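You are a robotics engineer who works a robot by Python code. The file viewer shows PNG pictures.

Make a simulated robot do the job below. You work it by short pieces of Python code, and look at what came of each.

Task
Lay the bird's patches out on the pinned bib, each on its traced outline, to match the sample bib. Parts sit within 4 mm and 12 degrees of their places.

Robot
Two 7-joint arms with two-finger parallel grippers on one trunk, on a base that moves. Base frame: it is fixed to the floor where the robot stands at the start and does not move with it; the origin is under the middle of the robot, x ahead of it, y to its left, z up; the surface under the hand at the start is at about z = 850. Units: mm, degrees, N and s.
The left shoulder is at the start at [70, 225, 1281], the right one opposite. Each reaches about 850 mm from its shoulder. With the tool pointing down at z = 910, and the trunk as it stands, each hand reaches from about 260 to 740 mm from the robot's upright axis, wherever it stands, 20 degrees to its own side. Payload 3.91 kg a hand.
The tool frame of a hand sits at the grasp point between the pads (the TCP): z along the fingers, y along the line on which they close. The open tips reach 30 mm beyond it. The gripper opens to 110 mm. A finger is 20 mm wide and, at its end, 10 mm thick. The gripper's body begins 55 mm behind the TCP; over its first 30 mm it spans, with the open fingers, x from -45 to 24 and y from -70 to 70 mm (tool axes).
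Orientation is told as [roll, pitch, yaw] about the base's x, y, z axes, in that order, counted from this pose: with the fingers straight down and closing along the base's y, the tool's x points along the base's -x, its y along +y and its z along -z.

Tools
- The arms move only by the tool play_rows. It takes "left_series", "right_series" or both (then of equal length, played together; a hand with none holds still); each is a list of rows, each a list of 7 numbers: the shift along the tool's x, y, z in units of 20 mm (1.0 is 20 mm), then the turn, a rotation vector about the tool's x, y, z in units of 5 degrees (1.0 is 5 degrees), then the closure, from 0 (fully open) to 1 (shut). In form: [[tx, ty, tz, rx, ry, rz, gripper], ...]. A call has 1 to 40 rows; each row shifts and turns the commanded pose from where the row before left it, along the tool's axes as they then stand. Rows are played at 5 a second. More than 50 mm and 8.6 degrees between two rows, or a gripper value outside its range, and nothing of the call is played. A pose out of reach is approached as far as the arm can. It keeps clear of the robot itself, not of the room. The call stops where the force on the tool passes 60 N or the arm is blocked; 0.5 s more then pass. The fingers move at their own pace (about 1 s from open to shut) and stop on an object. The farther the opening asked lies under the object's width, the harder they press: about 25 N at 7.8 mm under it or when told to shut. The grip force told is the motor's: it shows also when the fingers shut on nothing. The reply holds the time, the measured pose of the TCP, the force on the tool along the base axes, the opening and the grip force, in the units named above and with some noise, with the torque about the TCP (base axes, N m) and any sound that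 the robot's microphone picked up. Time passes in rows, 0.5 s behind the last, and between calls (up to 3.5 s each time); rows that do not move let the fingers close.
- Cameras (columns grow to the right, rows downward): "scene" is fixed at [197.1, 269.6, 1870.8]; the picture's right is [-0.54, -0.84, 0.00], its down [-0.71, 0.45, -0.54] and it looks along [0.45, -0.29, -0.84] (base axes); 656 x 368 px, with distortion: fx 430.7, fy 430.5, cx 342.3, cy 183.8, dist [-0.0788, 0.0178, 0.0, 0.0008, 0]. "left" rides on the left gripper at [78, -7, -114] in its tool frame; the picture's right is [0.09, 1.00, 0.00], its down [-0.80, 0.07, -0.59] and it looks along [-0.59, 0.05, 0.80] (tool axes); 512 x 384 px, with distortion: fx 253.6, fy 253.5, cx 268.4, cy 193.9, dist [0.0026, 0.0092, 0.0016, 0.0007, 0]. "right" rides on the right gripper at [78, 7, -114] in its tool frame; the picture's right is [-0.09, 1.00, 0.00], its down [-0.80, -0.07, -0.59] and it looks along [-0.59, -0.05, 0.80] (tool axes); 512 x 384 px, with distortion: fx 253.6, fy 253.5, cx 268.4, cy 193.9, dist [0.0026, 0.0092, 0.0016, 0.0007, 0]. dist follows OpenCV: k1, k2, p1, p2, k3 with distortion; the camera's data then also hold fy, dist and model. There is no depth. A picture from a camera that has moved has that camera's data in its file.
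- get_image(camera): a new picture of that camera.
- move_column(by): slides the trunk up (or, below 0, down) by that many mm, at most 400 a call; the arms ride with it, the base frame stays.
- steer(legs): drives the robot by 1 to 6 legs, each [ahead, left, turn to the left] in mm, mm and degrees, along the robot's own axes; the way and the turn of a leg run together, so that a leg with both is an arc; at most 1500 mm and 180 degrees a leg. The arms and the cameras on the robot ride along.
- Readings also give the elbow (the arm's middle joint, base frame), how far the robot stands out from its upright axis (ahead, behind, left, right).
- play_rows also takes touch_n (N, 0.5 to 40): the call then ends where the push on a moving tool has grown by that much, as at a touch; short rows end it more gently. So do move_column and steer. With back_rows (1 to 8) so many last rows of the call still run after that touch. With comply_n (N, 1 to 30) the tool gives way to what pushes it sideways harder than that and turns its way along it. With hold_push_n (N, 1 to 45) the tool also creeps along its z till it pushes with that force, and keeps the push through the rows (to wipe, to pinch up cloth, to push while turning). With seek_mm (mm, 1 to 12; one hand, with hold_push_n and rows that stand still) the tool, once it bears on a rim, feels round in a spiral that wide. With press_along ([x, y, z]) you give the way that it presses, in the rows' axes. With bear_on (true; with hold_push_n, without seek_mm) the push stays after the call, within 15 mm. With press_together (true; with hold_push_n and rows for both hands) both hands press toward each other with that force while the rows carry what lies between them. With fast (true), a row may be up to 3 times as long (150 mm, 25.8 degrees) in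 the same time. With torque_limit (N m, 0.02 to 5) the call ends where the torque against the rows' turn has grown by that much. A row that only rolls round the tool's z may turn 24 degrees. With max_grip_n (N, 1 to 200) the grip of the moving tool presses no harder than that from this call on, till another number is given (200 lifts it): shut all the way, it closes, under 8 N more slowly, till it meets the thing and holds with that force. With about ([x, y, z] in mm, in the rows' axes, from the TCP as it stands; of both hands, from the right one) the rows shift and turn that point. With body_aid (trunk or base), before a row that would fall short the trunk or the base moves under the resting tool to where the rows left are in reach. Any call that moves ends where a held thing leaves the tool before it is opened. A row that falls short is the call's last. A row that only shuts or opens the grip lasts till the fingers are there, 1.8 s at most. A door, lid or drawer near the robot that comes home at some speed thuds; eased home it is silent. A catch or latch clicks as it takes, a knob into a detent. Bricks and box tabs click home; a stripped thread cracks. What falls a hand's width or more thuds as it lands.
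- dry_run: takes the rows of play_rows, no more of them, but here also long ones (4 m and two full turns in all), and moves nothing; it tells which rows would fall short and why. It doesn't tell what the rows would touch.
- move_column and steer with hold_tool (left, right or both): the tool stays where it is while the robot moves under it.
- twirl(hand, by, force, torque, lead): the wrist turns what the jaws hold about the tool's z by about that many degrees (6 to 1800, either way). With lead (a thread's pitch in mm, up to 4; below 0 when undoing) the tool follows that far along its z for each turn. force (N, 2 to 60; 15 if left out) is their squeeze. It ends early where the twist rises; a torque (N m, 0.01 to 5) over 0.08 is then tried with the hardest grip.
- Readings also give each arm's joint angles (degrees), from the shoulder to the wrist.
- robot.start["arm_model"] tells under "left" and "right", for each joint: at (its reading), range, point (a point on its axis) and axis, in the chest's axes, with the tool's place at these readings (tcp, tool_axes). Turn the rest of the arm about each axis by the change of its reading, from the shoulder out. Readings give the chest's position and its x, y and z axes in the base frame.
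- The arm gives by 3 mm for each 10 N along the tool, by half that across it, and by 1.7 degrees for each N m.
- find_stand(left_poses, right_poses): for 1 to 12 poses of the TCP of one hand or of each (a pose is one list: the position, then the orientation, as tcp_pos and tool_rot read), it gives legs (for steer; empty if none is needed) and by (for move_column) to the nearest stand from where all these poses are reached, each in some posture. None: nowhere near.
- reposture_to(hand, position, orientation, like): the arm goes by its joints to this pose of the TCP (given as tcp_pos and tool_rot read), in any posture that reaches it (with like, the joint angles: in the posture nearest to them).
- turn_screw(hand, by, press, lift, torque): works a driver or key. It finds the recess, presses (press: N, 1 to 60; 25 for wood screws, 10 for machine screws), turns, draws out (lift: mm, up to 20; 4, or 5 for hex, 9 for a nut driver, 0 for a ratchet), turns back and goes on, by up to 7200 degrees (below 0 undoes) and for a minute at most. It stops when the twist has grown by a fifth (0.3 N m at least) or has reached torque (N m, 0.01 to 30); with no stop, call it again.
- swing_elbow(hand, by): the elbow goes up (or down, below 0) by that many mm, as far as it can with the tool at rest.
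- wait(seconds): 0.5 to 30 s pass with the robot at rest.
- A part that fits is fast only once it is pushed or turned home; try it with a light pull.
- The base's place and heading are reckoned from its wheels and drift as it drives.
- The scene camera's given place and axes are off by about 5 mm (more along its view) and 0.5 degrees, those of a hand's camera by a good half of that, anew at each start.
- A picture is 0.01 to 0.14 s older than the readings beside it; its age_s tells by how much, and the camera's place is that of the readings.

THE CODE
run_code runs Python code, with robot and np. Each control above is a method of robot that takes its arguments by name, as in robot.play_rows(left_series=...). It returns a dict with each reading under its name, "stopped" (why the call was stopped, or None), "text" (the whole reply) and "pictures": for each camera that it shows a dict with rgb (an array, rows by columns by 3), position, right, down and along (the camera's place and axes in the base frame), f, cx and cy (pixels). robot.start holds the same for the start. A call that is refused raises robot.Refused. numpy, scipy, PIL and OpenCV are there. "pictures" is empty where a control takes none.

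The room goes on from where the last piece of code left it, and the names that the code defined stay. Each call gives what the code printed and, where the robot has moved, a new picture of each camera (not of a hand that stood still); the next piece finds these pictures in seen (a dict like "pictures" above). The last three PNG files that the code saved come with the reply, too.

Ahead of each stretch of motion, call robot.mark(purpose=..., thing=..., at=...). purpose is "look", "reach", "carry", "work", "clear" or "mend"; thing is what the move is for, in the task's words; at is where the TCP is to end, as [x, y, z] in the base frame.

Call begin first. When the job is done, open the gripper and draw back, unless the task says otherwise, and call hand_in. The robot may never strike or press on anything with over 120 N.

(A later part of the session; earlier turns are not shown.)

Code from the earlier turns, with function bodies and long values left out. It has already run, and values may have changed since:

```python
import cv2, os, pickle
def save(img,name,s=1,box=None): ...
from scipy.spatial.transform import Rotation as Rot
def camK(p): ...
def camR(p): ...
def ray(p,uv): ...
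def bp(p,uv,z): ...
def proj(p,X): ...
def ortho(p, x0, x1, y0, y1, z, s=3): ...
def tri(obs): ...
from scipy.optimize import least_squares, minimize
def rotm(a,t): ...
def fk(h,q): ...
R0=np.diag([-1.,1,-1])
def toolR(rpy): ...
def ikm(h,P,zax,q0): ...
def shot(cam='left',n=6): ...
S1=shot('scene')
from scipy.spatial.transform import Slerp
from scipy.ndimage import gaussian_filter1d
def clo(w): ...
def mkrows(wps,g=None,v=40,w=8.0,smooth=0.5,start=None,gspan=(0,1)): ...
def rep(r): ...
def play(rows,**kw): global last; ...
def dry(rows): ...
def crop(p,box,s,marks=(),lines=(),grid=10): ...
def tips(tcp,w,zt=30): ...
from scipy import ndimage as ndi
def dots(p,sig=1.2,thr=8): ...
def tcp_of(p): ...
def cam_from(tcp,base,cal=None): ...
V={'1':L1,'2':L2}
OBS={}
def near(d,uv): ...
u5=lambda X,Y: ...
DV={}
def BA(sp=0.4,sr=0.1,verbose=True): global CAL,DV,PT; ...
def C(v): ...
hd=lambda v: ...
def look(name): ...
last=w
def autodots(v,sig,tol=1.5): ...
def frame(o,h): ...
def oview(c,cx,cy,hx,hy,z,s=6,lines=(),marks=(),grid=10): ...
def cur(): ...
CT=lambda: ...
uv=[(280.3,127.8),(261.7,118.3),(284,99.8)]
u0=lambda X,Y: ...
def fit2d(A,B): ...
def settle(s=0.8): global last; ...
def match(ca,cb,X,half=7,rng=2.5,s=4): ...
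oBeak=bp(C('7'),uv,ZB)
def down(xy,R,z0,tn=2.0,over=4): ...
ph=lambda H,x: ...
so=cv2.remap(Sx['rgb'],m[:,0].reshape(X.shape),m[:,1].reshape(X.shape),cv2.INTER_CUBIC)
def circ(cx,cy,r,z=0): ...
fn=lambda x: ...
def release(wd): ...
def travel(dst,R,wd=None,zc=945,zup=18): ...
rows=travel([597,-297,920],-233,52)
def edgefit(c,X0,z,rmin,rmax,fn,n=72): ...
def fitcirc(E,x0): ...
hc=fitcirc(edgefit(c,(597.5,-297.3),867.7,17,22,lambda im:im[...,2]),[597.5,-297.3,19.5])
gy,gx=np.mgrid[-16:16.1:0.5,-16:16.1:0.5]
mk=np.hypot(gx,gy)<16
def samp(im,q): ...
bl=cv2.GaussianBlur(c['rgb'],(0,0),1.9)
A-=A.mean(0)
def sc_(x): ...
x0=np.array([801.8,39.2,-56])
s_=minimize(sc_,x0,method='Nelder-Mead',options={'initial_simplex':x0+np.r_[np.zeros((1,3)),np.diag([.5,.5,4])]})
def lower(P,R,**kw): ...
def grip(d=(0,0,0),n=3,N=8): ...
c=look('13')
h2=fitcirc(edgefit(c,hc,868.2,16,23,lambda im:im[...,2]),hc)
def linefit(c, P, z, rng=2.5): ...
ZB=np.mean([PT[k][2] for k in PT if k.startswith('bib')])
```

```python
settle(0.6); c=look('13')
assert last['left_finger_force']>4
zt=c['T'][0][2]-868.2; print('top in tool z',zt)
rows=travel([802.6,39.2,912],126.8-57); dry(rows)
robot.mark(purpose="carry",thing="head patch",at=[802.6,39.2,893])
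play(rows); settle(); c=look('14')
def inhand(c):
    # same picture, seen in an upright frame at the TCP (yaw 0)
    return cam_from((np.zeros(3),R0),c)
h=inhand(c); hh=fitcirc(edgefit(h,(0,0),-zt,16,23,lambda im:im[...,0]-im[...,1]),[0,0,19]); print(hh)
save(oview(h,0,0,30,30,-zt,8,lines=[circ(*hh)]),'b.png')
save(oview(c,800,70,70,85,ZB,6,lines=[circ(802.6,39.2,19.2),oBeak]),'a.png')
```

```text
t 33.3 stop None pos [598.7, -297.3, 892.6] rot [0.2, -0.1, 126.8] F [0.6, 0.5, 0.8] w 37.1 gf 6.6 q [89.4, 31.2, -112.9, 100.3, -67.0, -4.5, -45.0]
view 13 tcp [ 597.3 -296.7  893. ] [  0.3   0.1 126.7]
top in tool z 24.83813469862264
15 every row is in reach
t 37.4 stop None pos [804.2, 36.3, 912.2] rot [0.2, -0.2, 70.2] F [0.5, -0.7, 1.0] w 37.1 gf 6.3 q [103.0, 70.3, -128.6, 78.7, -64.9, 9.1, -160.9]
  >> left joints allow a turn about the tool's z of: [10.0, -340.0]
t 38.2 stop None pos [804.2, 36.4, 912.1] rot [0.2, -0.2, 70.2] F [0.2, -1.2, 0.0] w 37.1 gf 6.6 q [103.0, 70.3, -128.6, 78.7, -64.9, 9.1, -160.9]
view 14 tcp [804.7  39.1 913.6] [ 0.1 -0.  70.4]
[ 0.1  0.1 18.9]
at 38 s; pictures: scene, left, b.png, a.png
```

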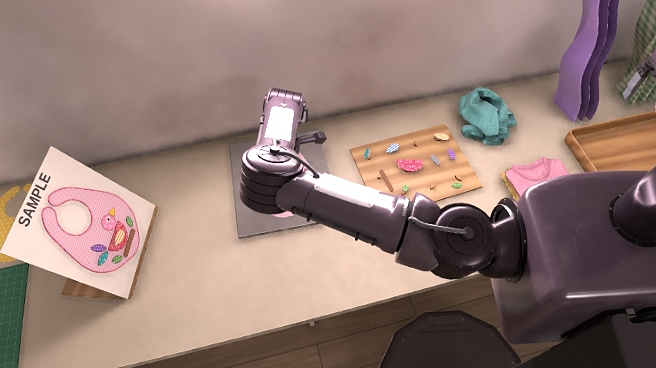

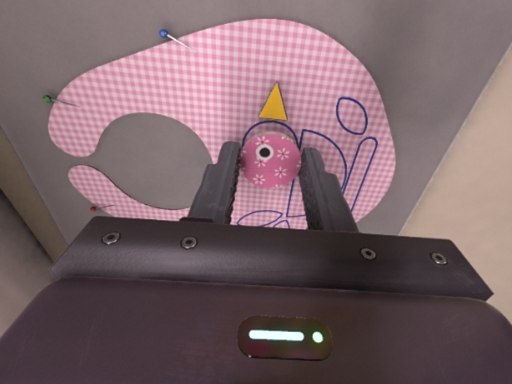

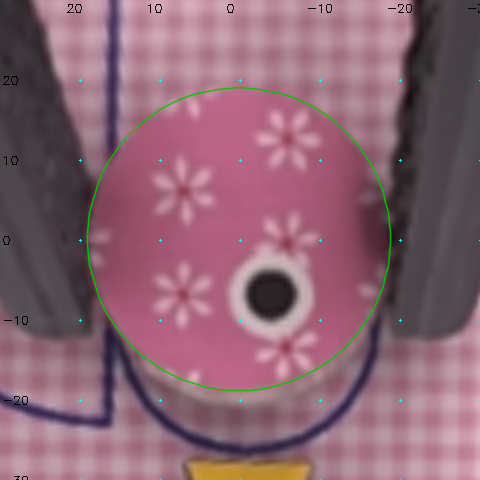

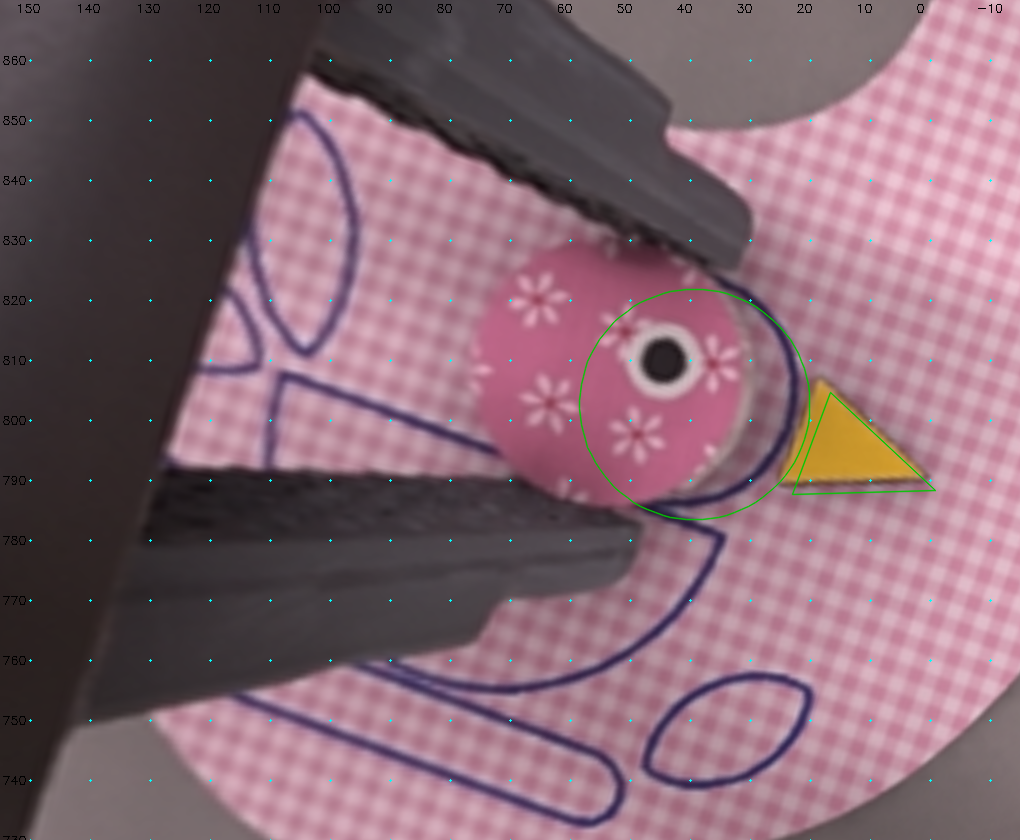

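```python
def pnp(v,X,uv,sp=2.5,sr=0.2):
    t0,R_0=tcp_of(V[v])
    def res(d):
        c=cam_from((t0+d[:3],Rot.from_rotvec(np.radians(d[3:])).as_matrix()@R_0),V[v])
        return np.r_[(proj(c,X)-uv).ravel()/0.4,d/([sp]*3+[sr]*3)]
    s=least_squares(res,DV.get(v,np.zeros(6)),loss='soft_l1',f_scale=1.); DV[v]=s.x
    print('pnp',v,len(X),np.round(s.x,2).tolist(),'med px',round(np.median(np.abs(s.fun[:-6]))*.4,2),'tcp',t0+s.x[:3])
def free(c,X,w,m=6):
    q=proj(c,X); ok=(q[:,0]>m+6)&(q[:,0]<506-m)&(q[:,1]>m+6)&(q[:,1]<205+0.05*q[:,0]-m)
    hw=w*0.85+18+np.clip(q[:,1]-140,0,None)*(0.3+w*0.006)
    return ok&~((np.abs(q[:,0]-271)<hw+m)&(q[:,1]>122-m))
WD={'7':16,'8':16,'9':16,'10':25,'14':37}
def register(v,refs,pts,init=None,half=7,rng=2.5):
    if init is not None: DV[v]=np.r_[init,0,0,0]
    for it in range(2):
        X=[];U=[]; c=C(v)
        for rf in refs:
            ca=C(rf)
            for P in pts[free(ca,pts,WD[rf],10)&free(c,pts,WD[v],10)]:
                Y,sc=match(ca,c,P,half,rng if it==0 else 1.5)
                if sc>0.75: X.append(P); U.append(proj(c,Y)[0])
        pnp(v,np.array(X),np.array(U))
    return C(v)
gx_,gy_=np.mgrid[725:920:12,-35:170:12]; BP=np.c_[gx_.ravel(),gy_.ravel(),np.full(gx_.size,ZB)]
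col=samp(cv2.GaussianBlur(S1['rgb'],(0,0),1),proj(S1,BP+[10,3,0])); BP=BP[col[:,0]>225]; print(len(BP))
c=register('14',['7','8'],BP,init=[-2,-2.3,0])
E=np.vstack([linefit(C(v),circ(802.6,39.2,19.2),ZB) for v in ['7','8','14']]); oHead=fitcirc(E,[802,39,19]); print(oHead)
oBeak=bp(C('7'),uv,ZB)
save(oview(c,800,70,70,85,ZB,6,lines=[circ(*oHead),oBeak]),'a.png')
```

```text
174
pnp 14 85 [-2.0, -1.26, -0.96, 0.04, 0.05, -0.01] med px 0.05 tcp [802.7  37.9 912.6]
pnp 14 85 [-1.99, -1.26, -0.95, 0.04, 0.06, -0.01] med px 0.05 tcp [802.7  37.9 912.6]
[803.   39.8  18.9]
at 38 s; pictures: a.png
```

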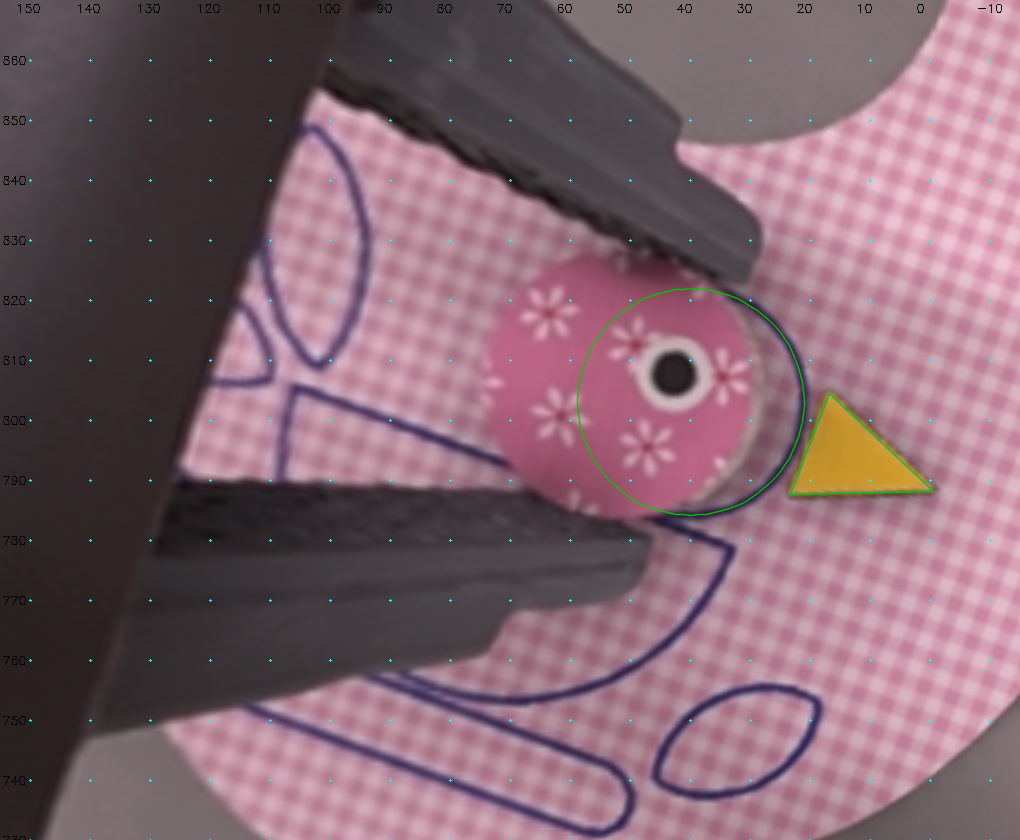

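```python
tg=oHead[:2]+[0.4,0.3]
play(mkrows([([tg[0],tg[1],902],70.3,5),([tg[0],tg[1],898],70.3,2.5)],start=c['T'],smooth=0.01))
look('15'); WD['15']=37
def reg(v,refs=('7','8','14')):
    WD[v]=last['left_grip_width']
    # coarse start from a large patch round distinct lines
    DV.pop(v,None); c=C(v); ds=[]
    for rf in refs:
        ca=C(rf)
        for P in BP[free(ca,BP,WD[rf],14)&free(c,BP,WD[v],14)]:
            Y,sc=match(ca,c,P,10,5,2)
            if sc>0.8: ds.append(Y-P)
    return register(v,refs,BP,init=-np.median(ds,0))
c=reg('15')
```

```text
t 39.6 stop None pos [802.6, 38.7, 899.4] rot [-0.2, -0.1, 69.7] F [0.4, 0.7, -0.2] w 37.1 gf 6.7 q [100.8, 70.0, -128.8, 77.9, -62.2, 9.2, -161.3]
  >> left joints allow a turn about the tool's z of: [10.0, -340.0]
view 15 tcp [803.3  41.1 896.8] [-0.3  0.1 69.7]
pnp 15 145 [-0.56, -0.99, 1.55, 0.02, 0.1, 0.17] med px 0.05 tcp [802.8  40.1 898.3]
pnp 15 146 [-0.57, -1.0, 1.55, 0.04, 0.09, 0.16] med px 0.03 tcp [802.8  40.1 898.4]
at 40 s; pictures: scene, left
```

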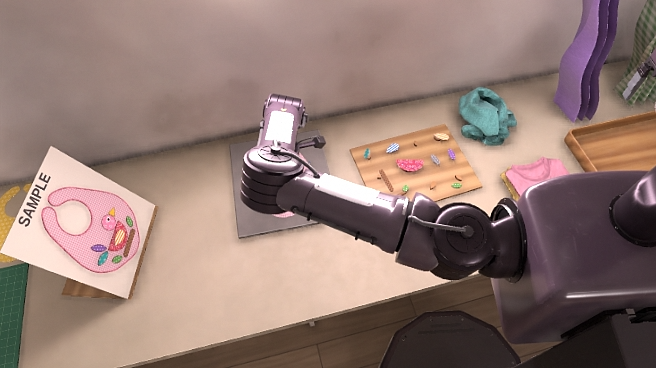

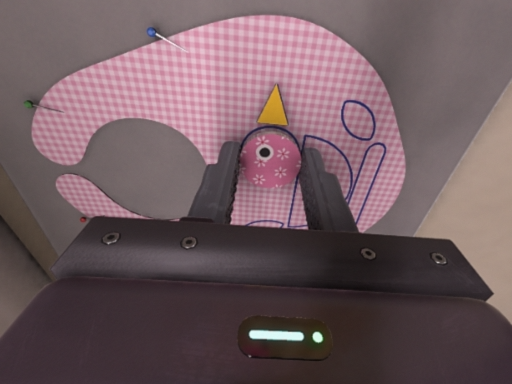

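```python
def touchdown(c,xy,R,z0,over=3,tn=2.0):
    t=c['T'][0]
    wps=([([xy[0],xy[1],z0+4],R,2.5)] if t[2]>z0+7 else [([xy[0],xy[1],(t[2]+z0)/2],R,1.2)])+[([xy[0],xy[1],z0-over],R,1.2)]
    return play(mkrows(wps,start=c['T'],smooth=0.01),touch_n=tn)
touchdown(c,[803.2,40.1],70.2,ZB+30)
look('16'); c=reg('16')
save(oview(c,800,40,35,45,ZB+3.6,8,lines=[circ(*oHead),oBeak]),'a.png')
save(oview(C('11'),685,-250,65,85,868.2,7),'b.png')
```

```text
t 41.6 stop stopped in row 7 (left hand): the force on the tool changed by as much as was asked; the commanded pose now lies on the row's line, as far along as the tool got pos [802.3, 40.8, 893.5] rot [0.0, 0.0, 70.2] F [-0.5, 1.4, 0.0] w 37.2 gf 6.6 q [99.8, 69.7, -128.7, 77.6, -61.5, 9.3, -160.7]
  >> left joints allow a turn about the tool's z of: [10.0, -340.0]
  >> stopped in row 7 (left hand): the force on the tool changed by as much as was asked; the commanded pose now lies on the row's line, as far along as the tool got
view 16 tcp [802.1  40.9 893.7] [-0.   0.2 70.3]
pnp 16 143 [-0.11, -0.74, -0.53, -0.0, -0.01, 0.05] med px 0.04 tcp [802.   40.1 893.2]
pnp 16 143 [-0.13, -0.74, -0.53, 0.01, -0.02, 0.05] med px 0.03 tcp [802.   40.1 893.1]
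at 42 s; pictures: scene, left, a.png, b.png
```

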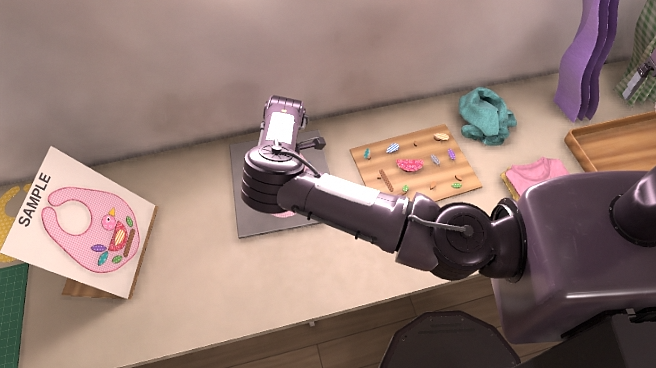

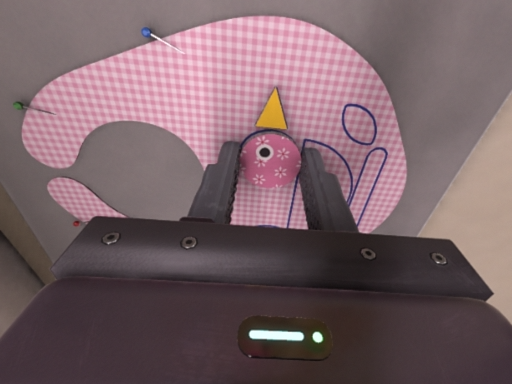

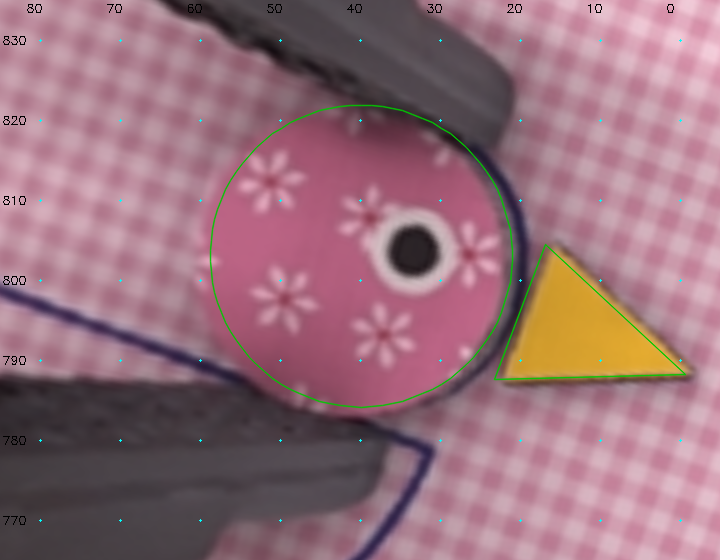

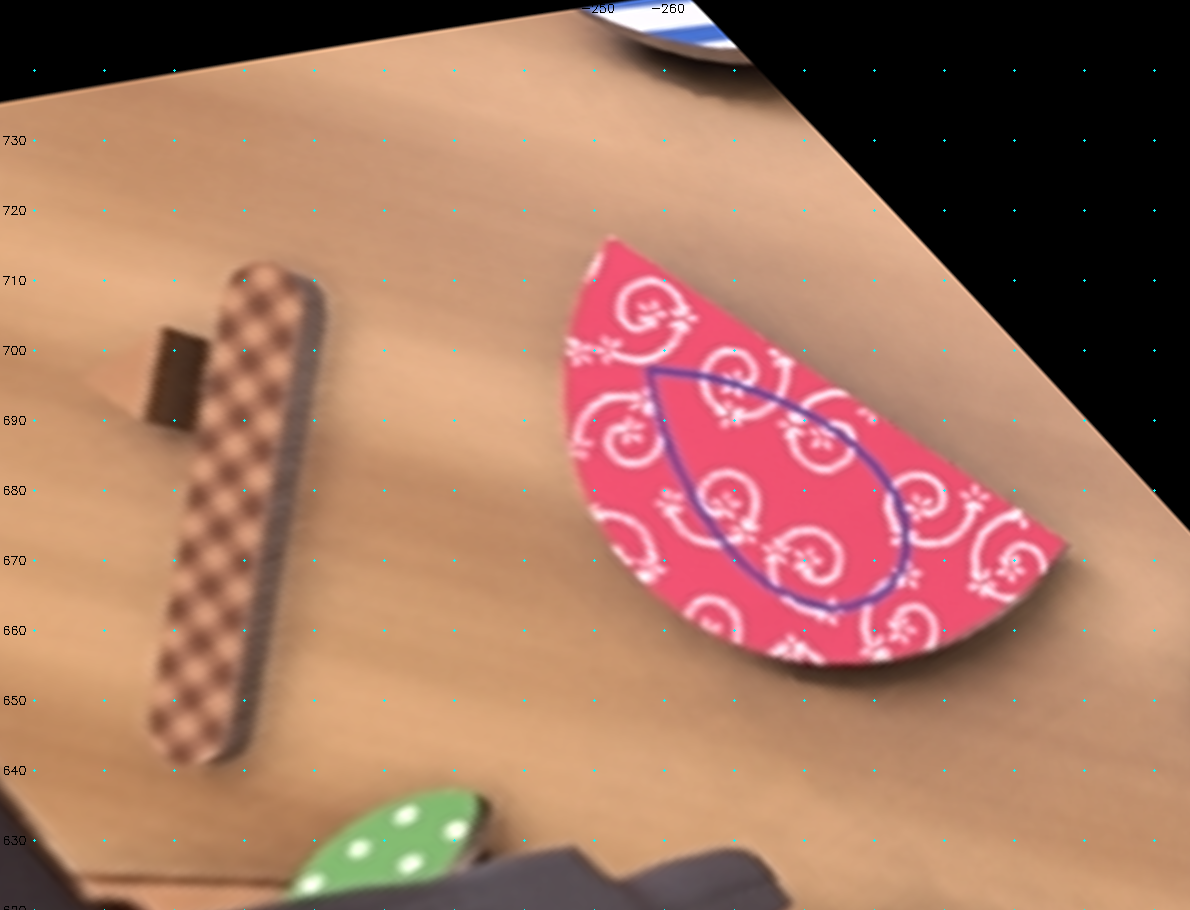

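```python
def release(wd,d=None):
    p,R=cur(); rows=[]
    if d is not None: rows=[[*map(float,R.T@np.array(d,float)/20),0,0,0,1.0]]
    return play(rows+[[0,0,0,0,0,0,clo(wd)]]*2)
dry(travel([684.8,-268.8,920],56,48))
robot.mark(purpose="clear",thing="head patch",at=[803,40,915])
release(46,[0.8,-0.3,0])
look('17'); c=reg('17'); hp=fitcirc(edgefit(c,oHead,ZB+3.8,16,22,lambda im:im[...,0]-im[...,1]),oHead); print(hp,oHead)
save(oview(c,800,40,35,45,ZB+3.8,7,lines=[circ(*oHead),oBeak]),'b.png')
robot.mark(purpose="reach",thing="body patch",at=[684.8,-268.8,894])
play(travel([684.8,-268.8,920],56,48)); c=look('18')
save(oview(c,685,-275,50,55,868.2,8),'a.png')
```

```text
13 every row is in reach
t 42.7 stop None pos [804.8, 38.1, 893.7] rot [0.0, 0.0, 70.2] F [-0.2, 0.0, -0.3] w 46.2 gf 0.1 q [99.7, 69.4, -128.7, 77.1, -61.4, 9.6, -160.8]
  >> left joints allow a turn about the tool's z of: [10.0, -340.0]
view 17 tcp [803.7  39.9 892.4] [-0.1  0.3 70.2]
pnp 17 138 [-0.38, 0.07, 0.72, 0.1, -0.0, 0.13] med px 0.04 tcp [803.4  40.  893.1]
pnp 17 138 [-0.37, 0.08, 0.72, 0.09, -0.0, 0.12] med px 0.04 tcp [803.4  40.  893.1]
[803.3  39.9  18.9] [803.   39.8  18.9]
t 46.3 stop None pos [685.3, -268.0, 920.0] rot [0.4, -0.5, 56.4] F [-0.4, 0.2, 0.0] w 46.2 gf 0.0 q [96.3, 35.5, -117.2, 91.6, -66.7, 4.3, -128.0]
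  >> left joints allow a turn about the tool's z of: [50.0, -310.0]
view 18 tcp [ 685.2 -269.4  920.3] [ 0.3 -0.3 56.3]
at 46 s; pictures: scene, left, b.png, a.png
```

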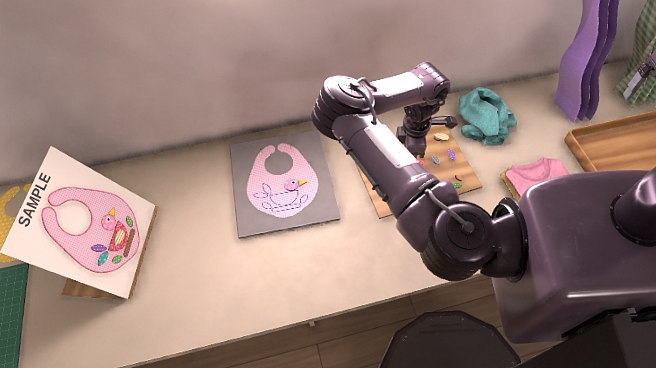

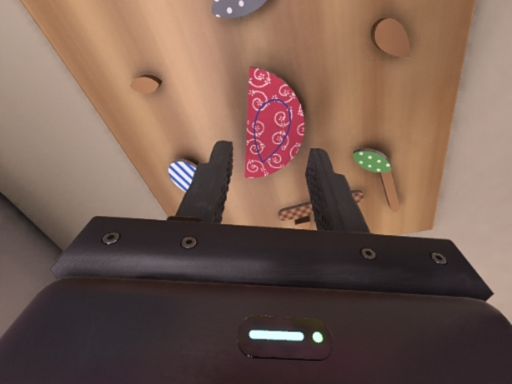

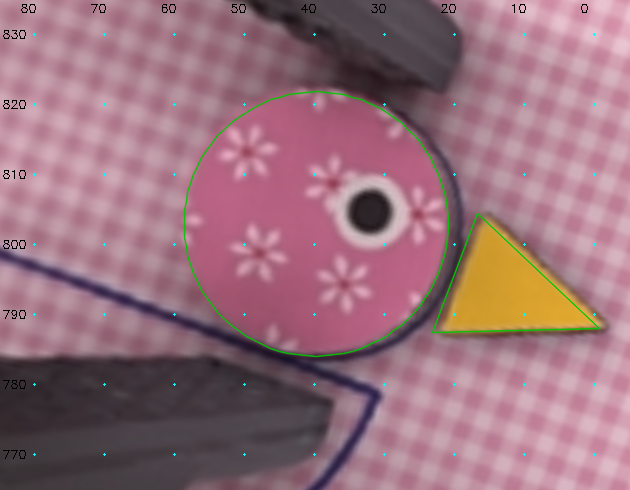

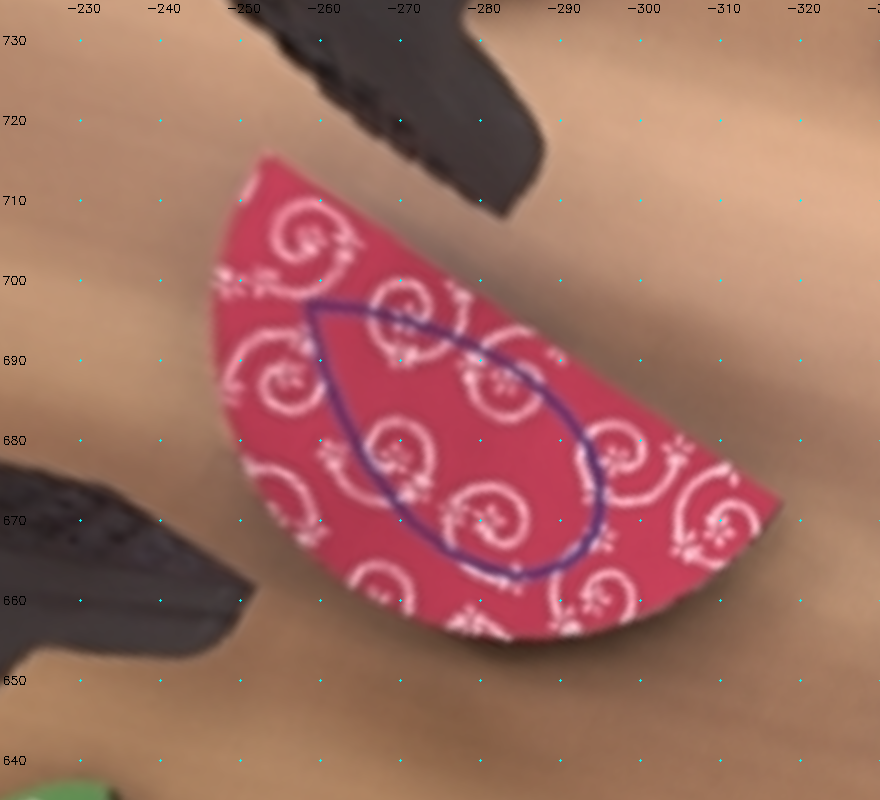

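```python
def regpts(v,rf,pts,half=5,rng=3):
    for it in range(2):
        X=[];U=[]; c=C(v)
        for P in pts:
            Y,sc=match(C(rf),c,P,half,rng)
            if sc>0.75: X.append(P); U.append(proj(c,Y)[0])
        pnp(v,np.array(X),np.array(U))
    return C(v)
bodyP=np.array([(705,-258),(690,-256),(695,-270),(678,-268),(686,-282),(670,-280),(678,-295),(665,-295),(670,-307),(664,-272)],float); bodyP=np.c_[bodyP,np.full(len(bodyP),868.2)]
c=regpts('18','11',bodyP)
def lower(c,P,R,**kw):
    return play(mkrows([([P[0],P[1],P[2]+5],R,8),(P,R,2.0)],smooth=0.01,start=c['T']),**kw)
lower(c,[684.8,-268.8,894.8],56)
look('19'); c=regpts('19','11',bodyP)
```

```text
pnp 18 10 [-0.11, 0.32, 1.11, 0.0, -0.0, 0.03] med px 0.02 tcp [ 685.1 -269.1  921.4]
pnp 18 10 [-0.12, 0.29, 1.17, 0.0, 0.0, 0.03] med px 0.02 tcp [ 685.1 -269.1  921.4]
t 48.0 stop None pos [683.9, -269.2, 891.5] rot [0.1, 0.0, 56.0] F [0.5, -0.5, 0.4] w 46.2 gf 0.0 q [93.0, 34.7, -118.3, 89.5, -63.3, 2.5, -129.2]
  >> left joints allow a turn about the tool's z of: [50.0, -310.0]
view 19 tcp [ 684.1 -268.4  891.2] [ 0.   0.2 56. ]
pnp 19 10 [0.1, -0.47, 1.27, 0.01, -0.0, -0.01] med px 0.03 tcp [ 684.2 -268.9  892.5]
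pnp 19 10 [0.07, -0.5, 1.34, 0.01, -0.0, 0.0] med px 0.02 tcp [ 684.2 -268.9  892.6]
at 48 s; pictures: scene, left
```

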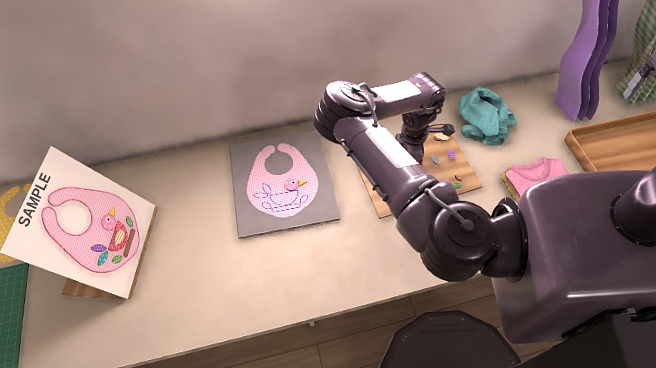

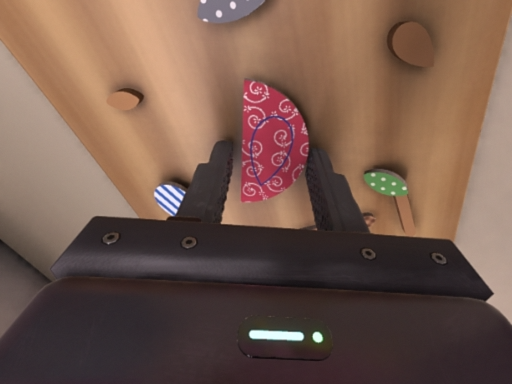

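```python
grip((-1.7,1.3,1.9),n=6,N=10)
look('20'); c=regpts('20','11',bodyP)
zt=c['T'][0][2]-868.2; print(zt)
h=inhand(c)
save(oview(h,-5,0,50,40,-zt,8),'a.png')
```

```text
t 49.3 stop None pos [683.4, -269.4, 893.5] rot [-0.1, -0.1, 56.0] F [0.2, 0.4, 0.5] w 38.1 gf 9.3 q [93.2, 35.1, -118.2, 90.1, -63.5, 2.2, -129.1]
  >> left joints allow a turn about the tool's z of: [50.0, -310.0]
view 20 tcp [ 685.1 -268.5  893.7] [-0.2 -0.  56. ]
pnp 20 10 [-2.56, 0.81, 0.09, 0.02, 0.04, -0.03] med px 0.09 tcp [ 682.6 -267.7  893.8]
pnp 20 10 [-2.56, 0.82, 0.08, 0.02, 0.04, -0.04] med px 0.08 tcp [ 682.6 -267.7  893.8]
25.587305800309764
at 49 s; pictures: scene, left, a.png
```

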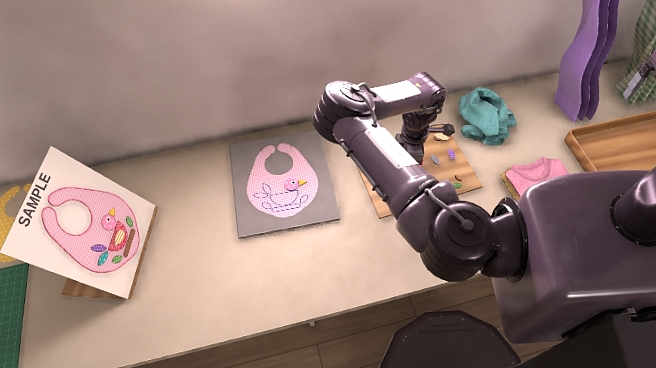

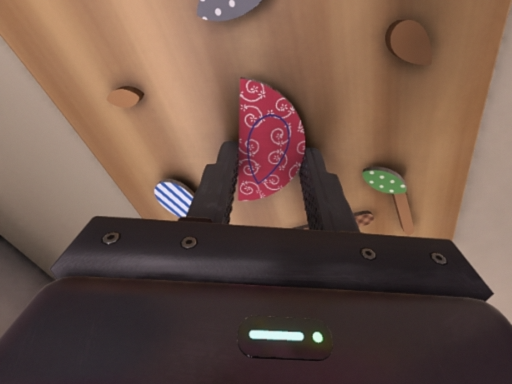

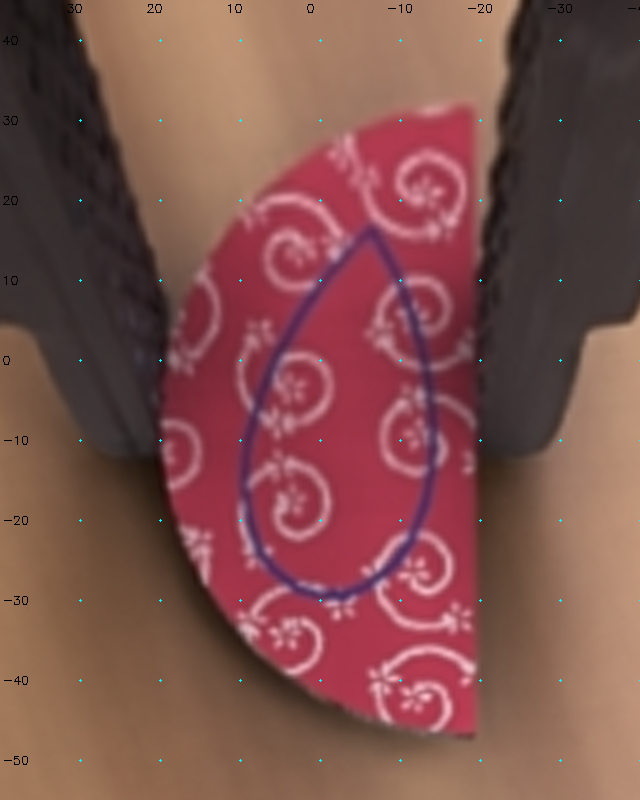

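```python
bodyH=np.array([(32,-19.2),(-47,-19.4)]); oBody=np.array([(805.8,104.7),(778.7,31.5)])
xy,yw=fit2d(bodyH,oBody); print(xy,yw)
rows=travel([xy[0]-0.5,xy[1],908],yw); dry(rows)
robot.mark(purpose="carry",thing="body patch",at=[float(xy[0]),float(xy[1]),893])
play(rows); look('21'); 
BPall=BP.copy()
def drop(P,r):
    global BP
    BP=BP[np.linalg.norm(BP[:,:2]-np.array(P)[:2],axis=1)>r]
drop(oHead,28); drop(oBeak.mean(0),20); drop((780,72),45)
c=reg('21')
def halfdisc(cn,z):
    m=cn.mean(0); a=(cn[0]-cn[1])/2; b=np.array([-a[1],a[0]]); t=np.linspace(0,np.pi,40)
    return np.c_[m+np.outer(np.cos(t),a)+np.outer(np.sin(t),b),np.full(40,z)]
save(oview(inhand(c),-5,0,50,40,-zt,6,lines=[halfdisc(bodyH,0)]),'b.png')
save(oview(c,790,70,65,85,ZB,6,lines=[circ(*oHead),oBeak,halfdisc(oBody,ZB)]),'a.png')
```

```text
[776.8  81.9] 69.53945914909546
14 every row is in reach
t 53.1 stop None pos [774.4, 83.1, 908.3] rot [0.0, 0.1, 69.1] F [0.2, 1.0, -0.2] w 38.1 gf 8.9 q [102.0, 80.5, -125.0, 83.2, -67.1, 4.6, -167.7]
  >> left joints allow a turn about the tool's z of: [0.0, -340.0]
view 21 tcp [776.2  83.6 908.7] [-0.   0.2 69.2]
pnp 21 79 [-1.04, -0.29, -0.38, 0.06, 0.1, 0.17] med px 0.04 tcp [775.2  83.3 908.3]
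pnp 21 79 [-1.04, -0.27, -0.37, 0.05, 0.1, 0.17] med px 0.04 tcp [775.2  83.4 908.3]
at 53 s; pictures: scene, left, b.png, a.png
```

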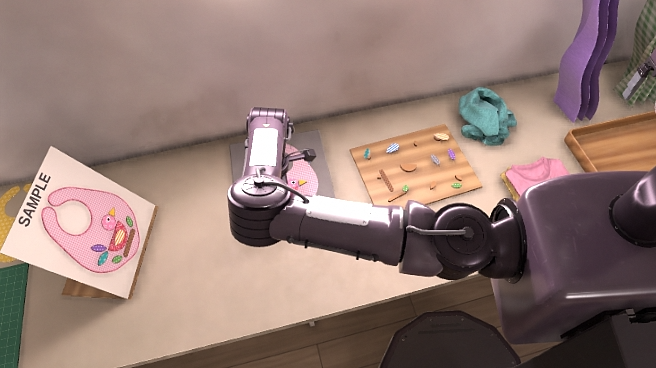

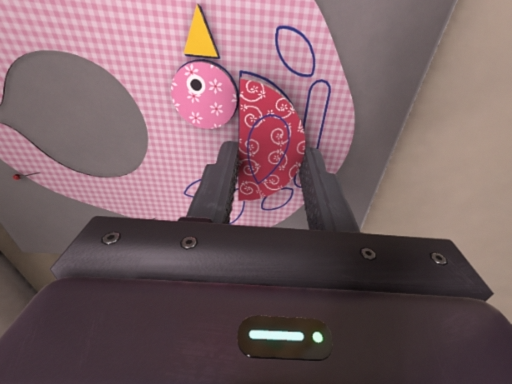

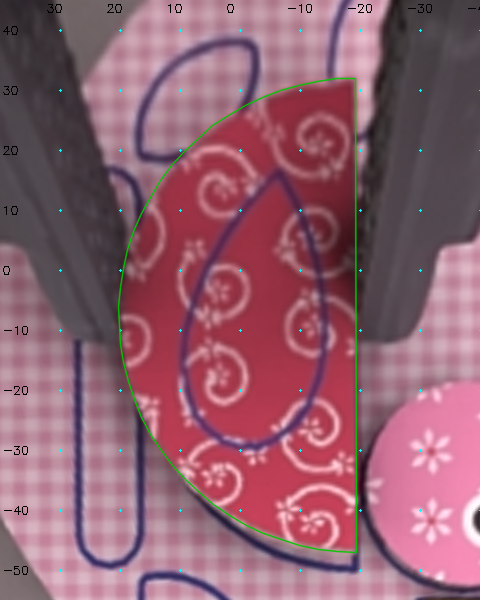

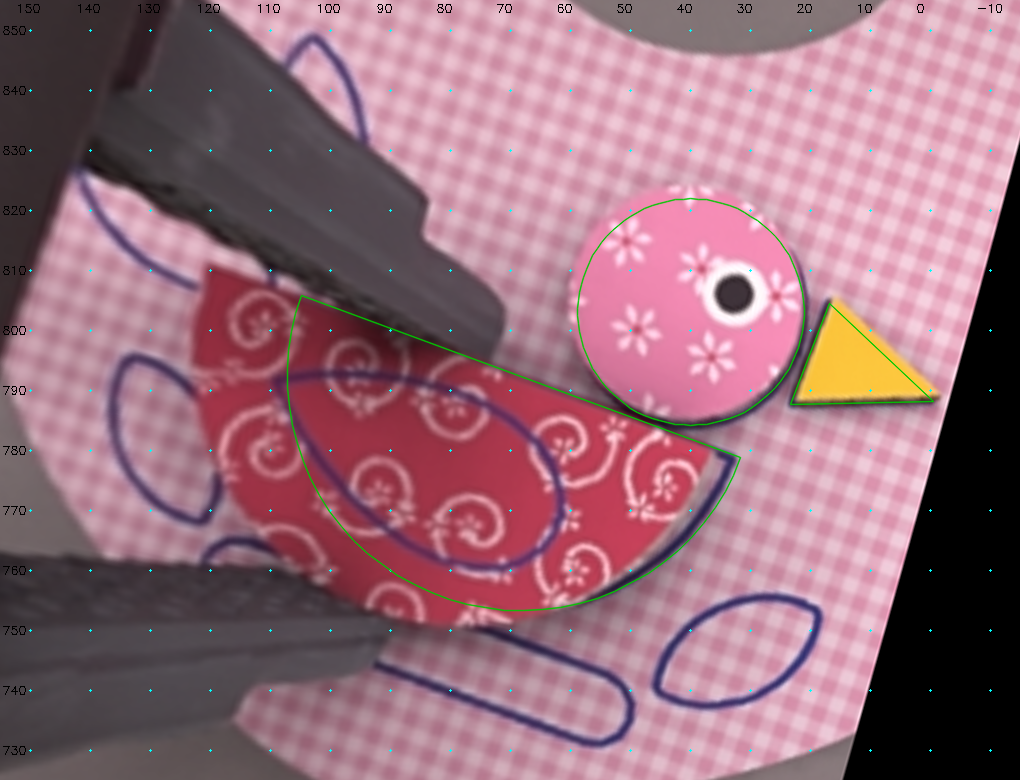

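```python
tg=np.array([776.4,82.3])
play(mkrows([([tg[0],tg[1],902],69.5,4),([tg[0],tg[1],898.5],69.5,2.5)],start=c['T'],smooth=0.01))
look('22'); c=reg('22',('7','14','21'))
```

```text
t 54.3 stop None pos [776.5, 81.8, 899.3] rot [0.1, 0.1, 69.1] F [0.4, 0.2, 0.4] w 38.1 gf 9.0 q [100.4, 79.3, -125.3, 82.3, -65.2, 5.2, -167.3]
  >> left joints allow a turn about the tool's z of: [10.0, -340.0]
view 22 tcp [776.8  82.4 898. ] [ 0.1  0.1 69.2]
pnp 22 96 [-0.28, -0.61, 1.0, -0.1, 0.03, 0.14] med px 0.04 tcp [776.5  81.8 899. ]
pnp 22 98 [-0.28, -0.6, 1.02, -0.11, 0.04, 0.14] med px 0.02 tcp [776.5  81.8 899. ]
at 54 s; pictures: scene, left
```

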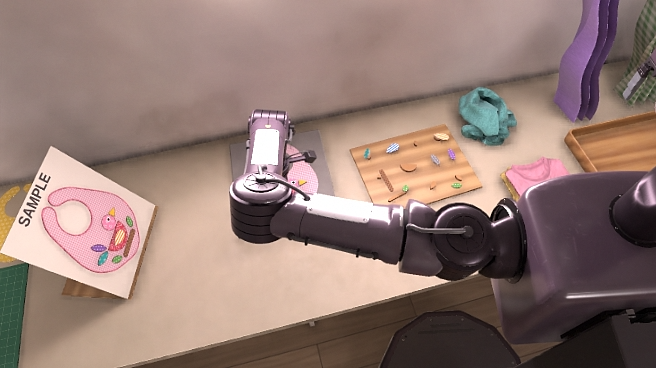

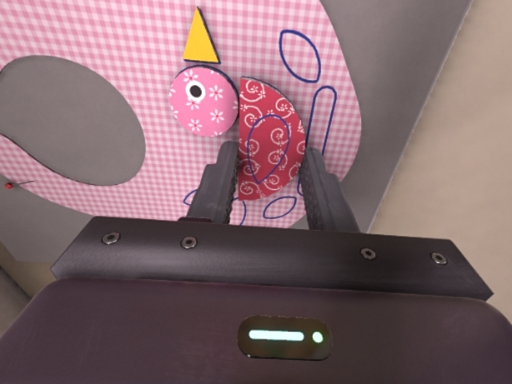

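```python
touchdown(c,[776.5,81.9],69.4,ZB+30)
look('23'); c=reg('23',('7','14','21'))
save(oview(c,790,60,45,65,ZB+4.5,7,lines=[circ(*oHead),oBeak,halfdisc(oBody,0)]+tips(c['T'],46)),'a.png')
save(np.hstack([oview(C(v),665,-205,70,35,861.7,6) for v in ['1','11','18']]),'b.png')
save(np.hstack([oview(C(v),790,100,70,60,ZB,4,grid=20) for v in ['7','14','21']]),'c.png')
```

```text
t 56.1 stop stopped in row 7 (left hand): the force on the tool changed by as much as was asked; the commanded pose now lies on the row's line, as far along as the tool got pos [776.9, 79.6, 893.8] rot [-0.1, -0.4, 69.8] F [0.1, 0.0, 0.7] w 38.1 gf 8.7 q [99.4, 78.7, -125.4, 82.1, -64.2, 4.9, -166.3]
  >> left joints allow a turn about the tool's z of: [10.0, -340.0]
  >> stopped in row 7 (left hand): the force on the tool changed by as much as was asked; the commanded pose now lies on the row's line, as far along as the tool got
view 23 tcp [776.8  81.4 894.4] [-0.  -0.2 69.7]
pnp 23 94 [0.47, -0.49, -0.95, 0.09, 0.07, 0.16] med px 0.04 tcp [777.3  80.9 893.5]
pnp 23 94 [0.47, -0.49, -0.95, 0.08, 0.07, 0.16] med px 0.03 tcp [777.3  80.9 893.5]
at 56 s; pictures: scene, left, a.png, b.png, c.png
```

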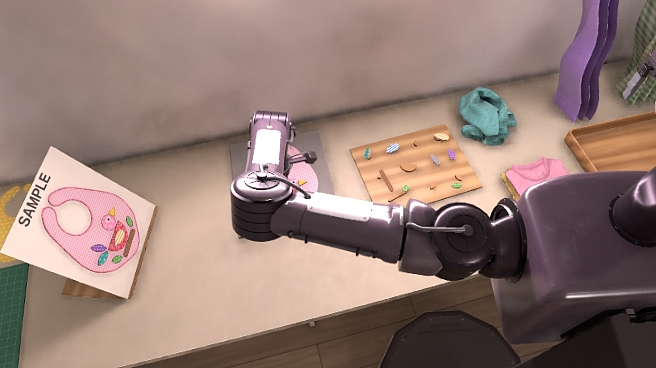

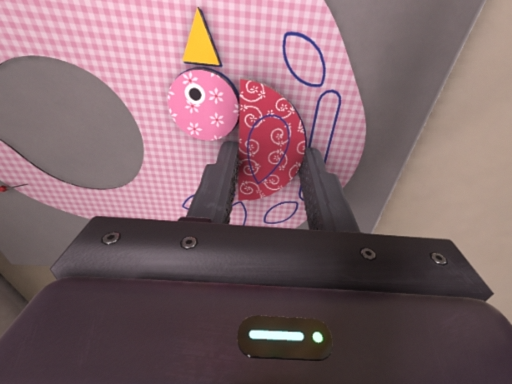

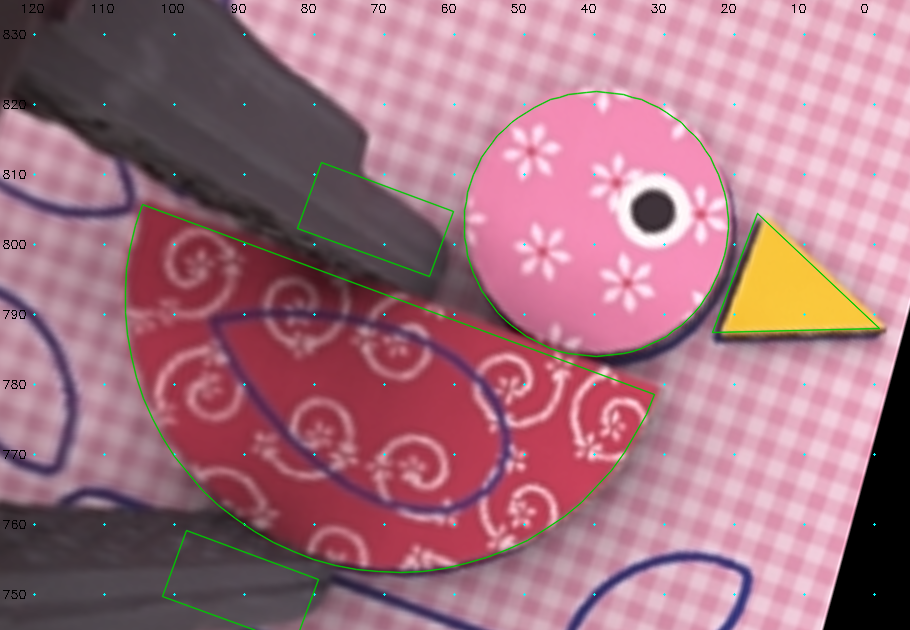

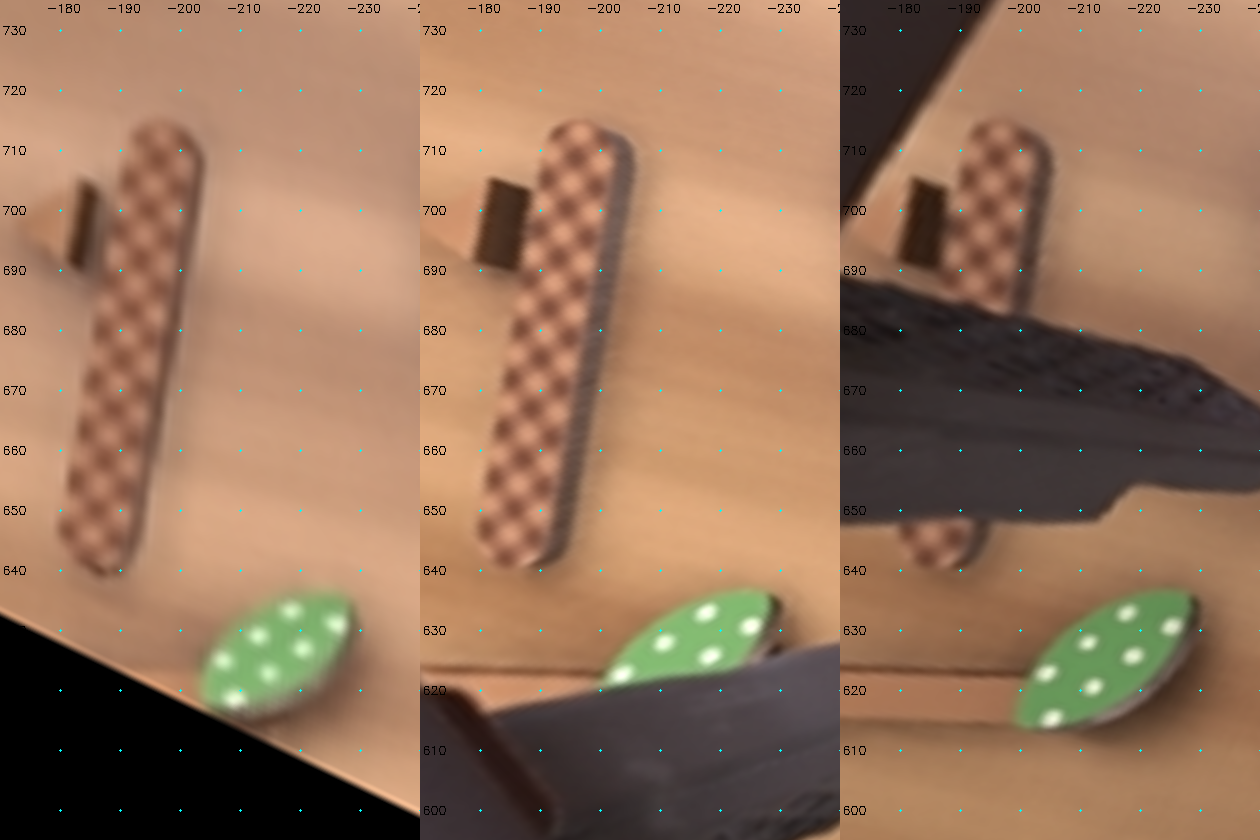

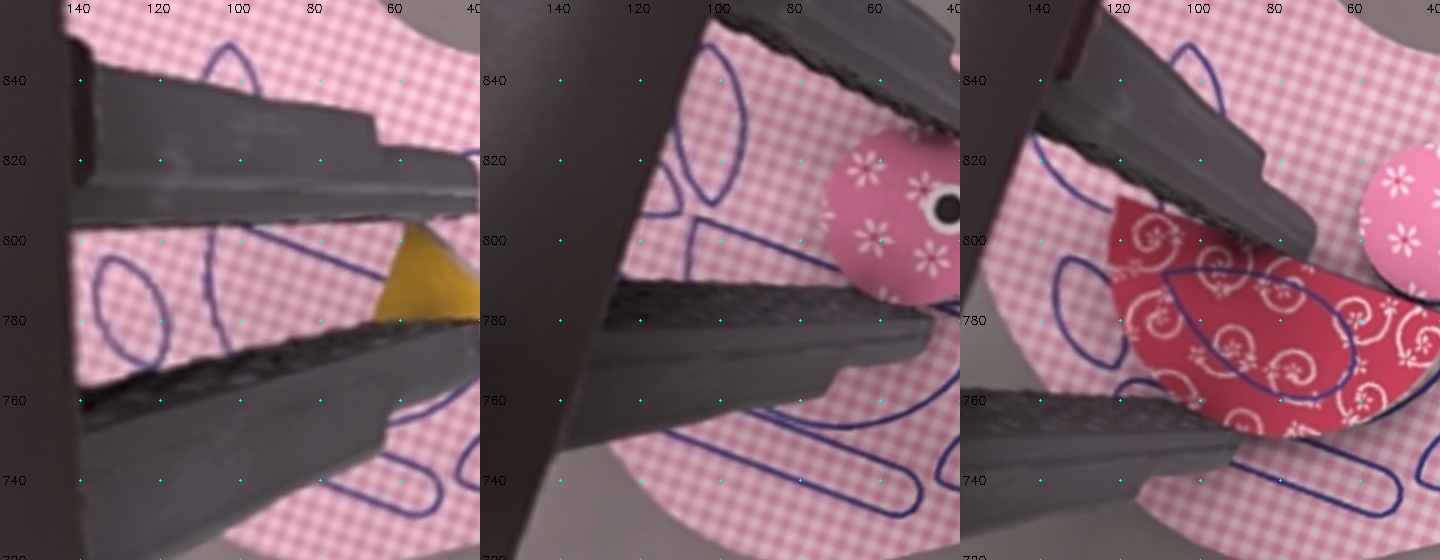

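```python
dry(travel([678,-190.5,908],80.5,83))
robot.mark(purpose="clear",thing="body patch",at=[777,82,915])
release(44,[-0.6,0.8,0])
look('24'); c=reg('24',('7','14','21'))
save(oview(c,790,60,45,65,ZB+3.8,7,lines=[circ(*oHead),oBeak,halfdisc(oBody,0)]),'b.png')
robot.mark(purpose="reach",thing="branch patch",at=[678,-190.5,888.5])
play(travel([678,-190.5,908],80.5,83)); c=look('25')
save(oview(c,678,-190,70,50,861.7,6,lines=tips(c['T'],84)),'a.png')
```

```text
12 every row is in reach
t 57.2 stop None pos [775.4, 81.6, 894.3] rot [0.2, -0.2, 69.7] F [0.0, 0.3, -0.5] w 44.2 gf 0.1 q [99.5, 79.0, -125.3, 82.2, -64.4, 4.8, -166.5]
  >> left joints allow a turn about the tool's z of: [10.0, -340.0]
view 24 tcp [776.   82.6 894.4] [ 0.1 -0.2 69.8]
pnp 24 92 [-0.06, -0.05, -0.42, 0.01, 0.06, 0.06] med px 0.04 tcp [776.   82.5 894. ]
pnp 24 92 [-0.06, -0.08, -0.4, 0.02, 0.07, 0.07] med px 0.03 tcp [776.   82.5 894. ]
t 60.6 stop None pos [677.2, -189.6, 907.3] rot [-0.4, -0.3, 80.3] F [0.2, -0.2, -0.1] w 83.4 gf 0.0 q [93.3, 50.9, -115.3, 101.9, -67.3, -3.2, -109.8]
  >> left joints allow a turn about the tool's z of: [70.0, -290.0]
view 25 tcp [ 678.5 -190.   907.6] [-0.4 -0.1 80.4]
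at 61 s; pictures: scene, left, b.png, a.png
```

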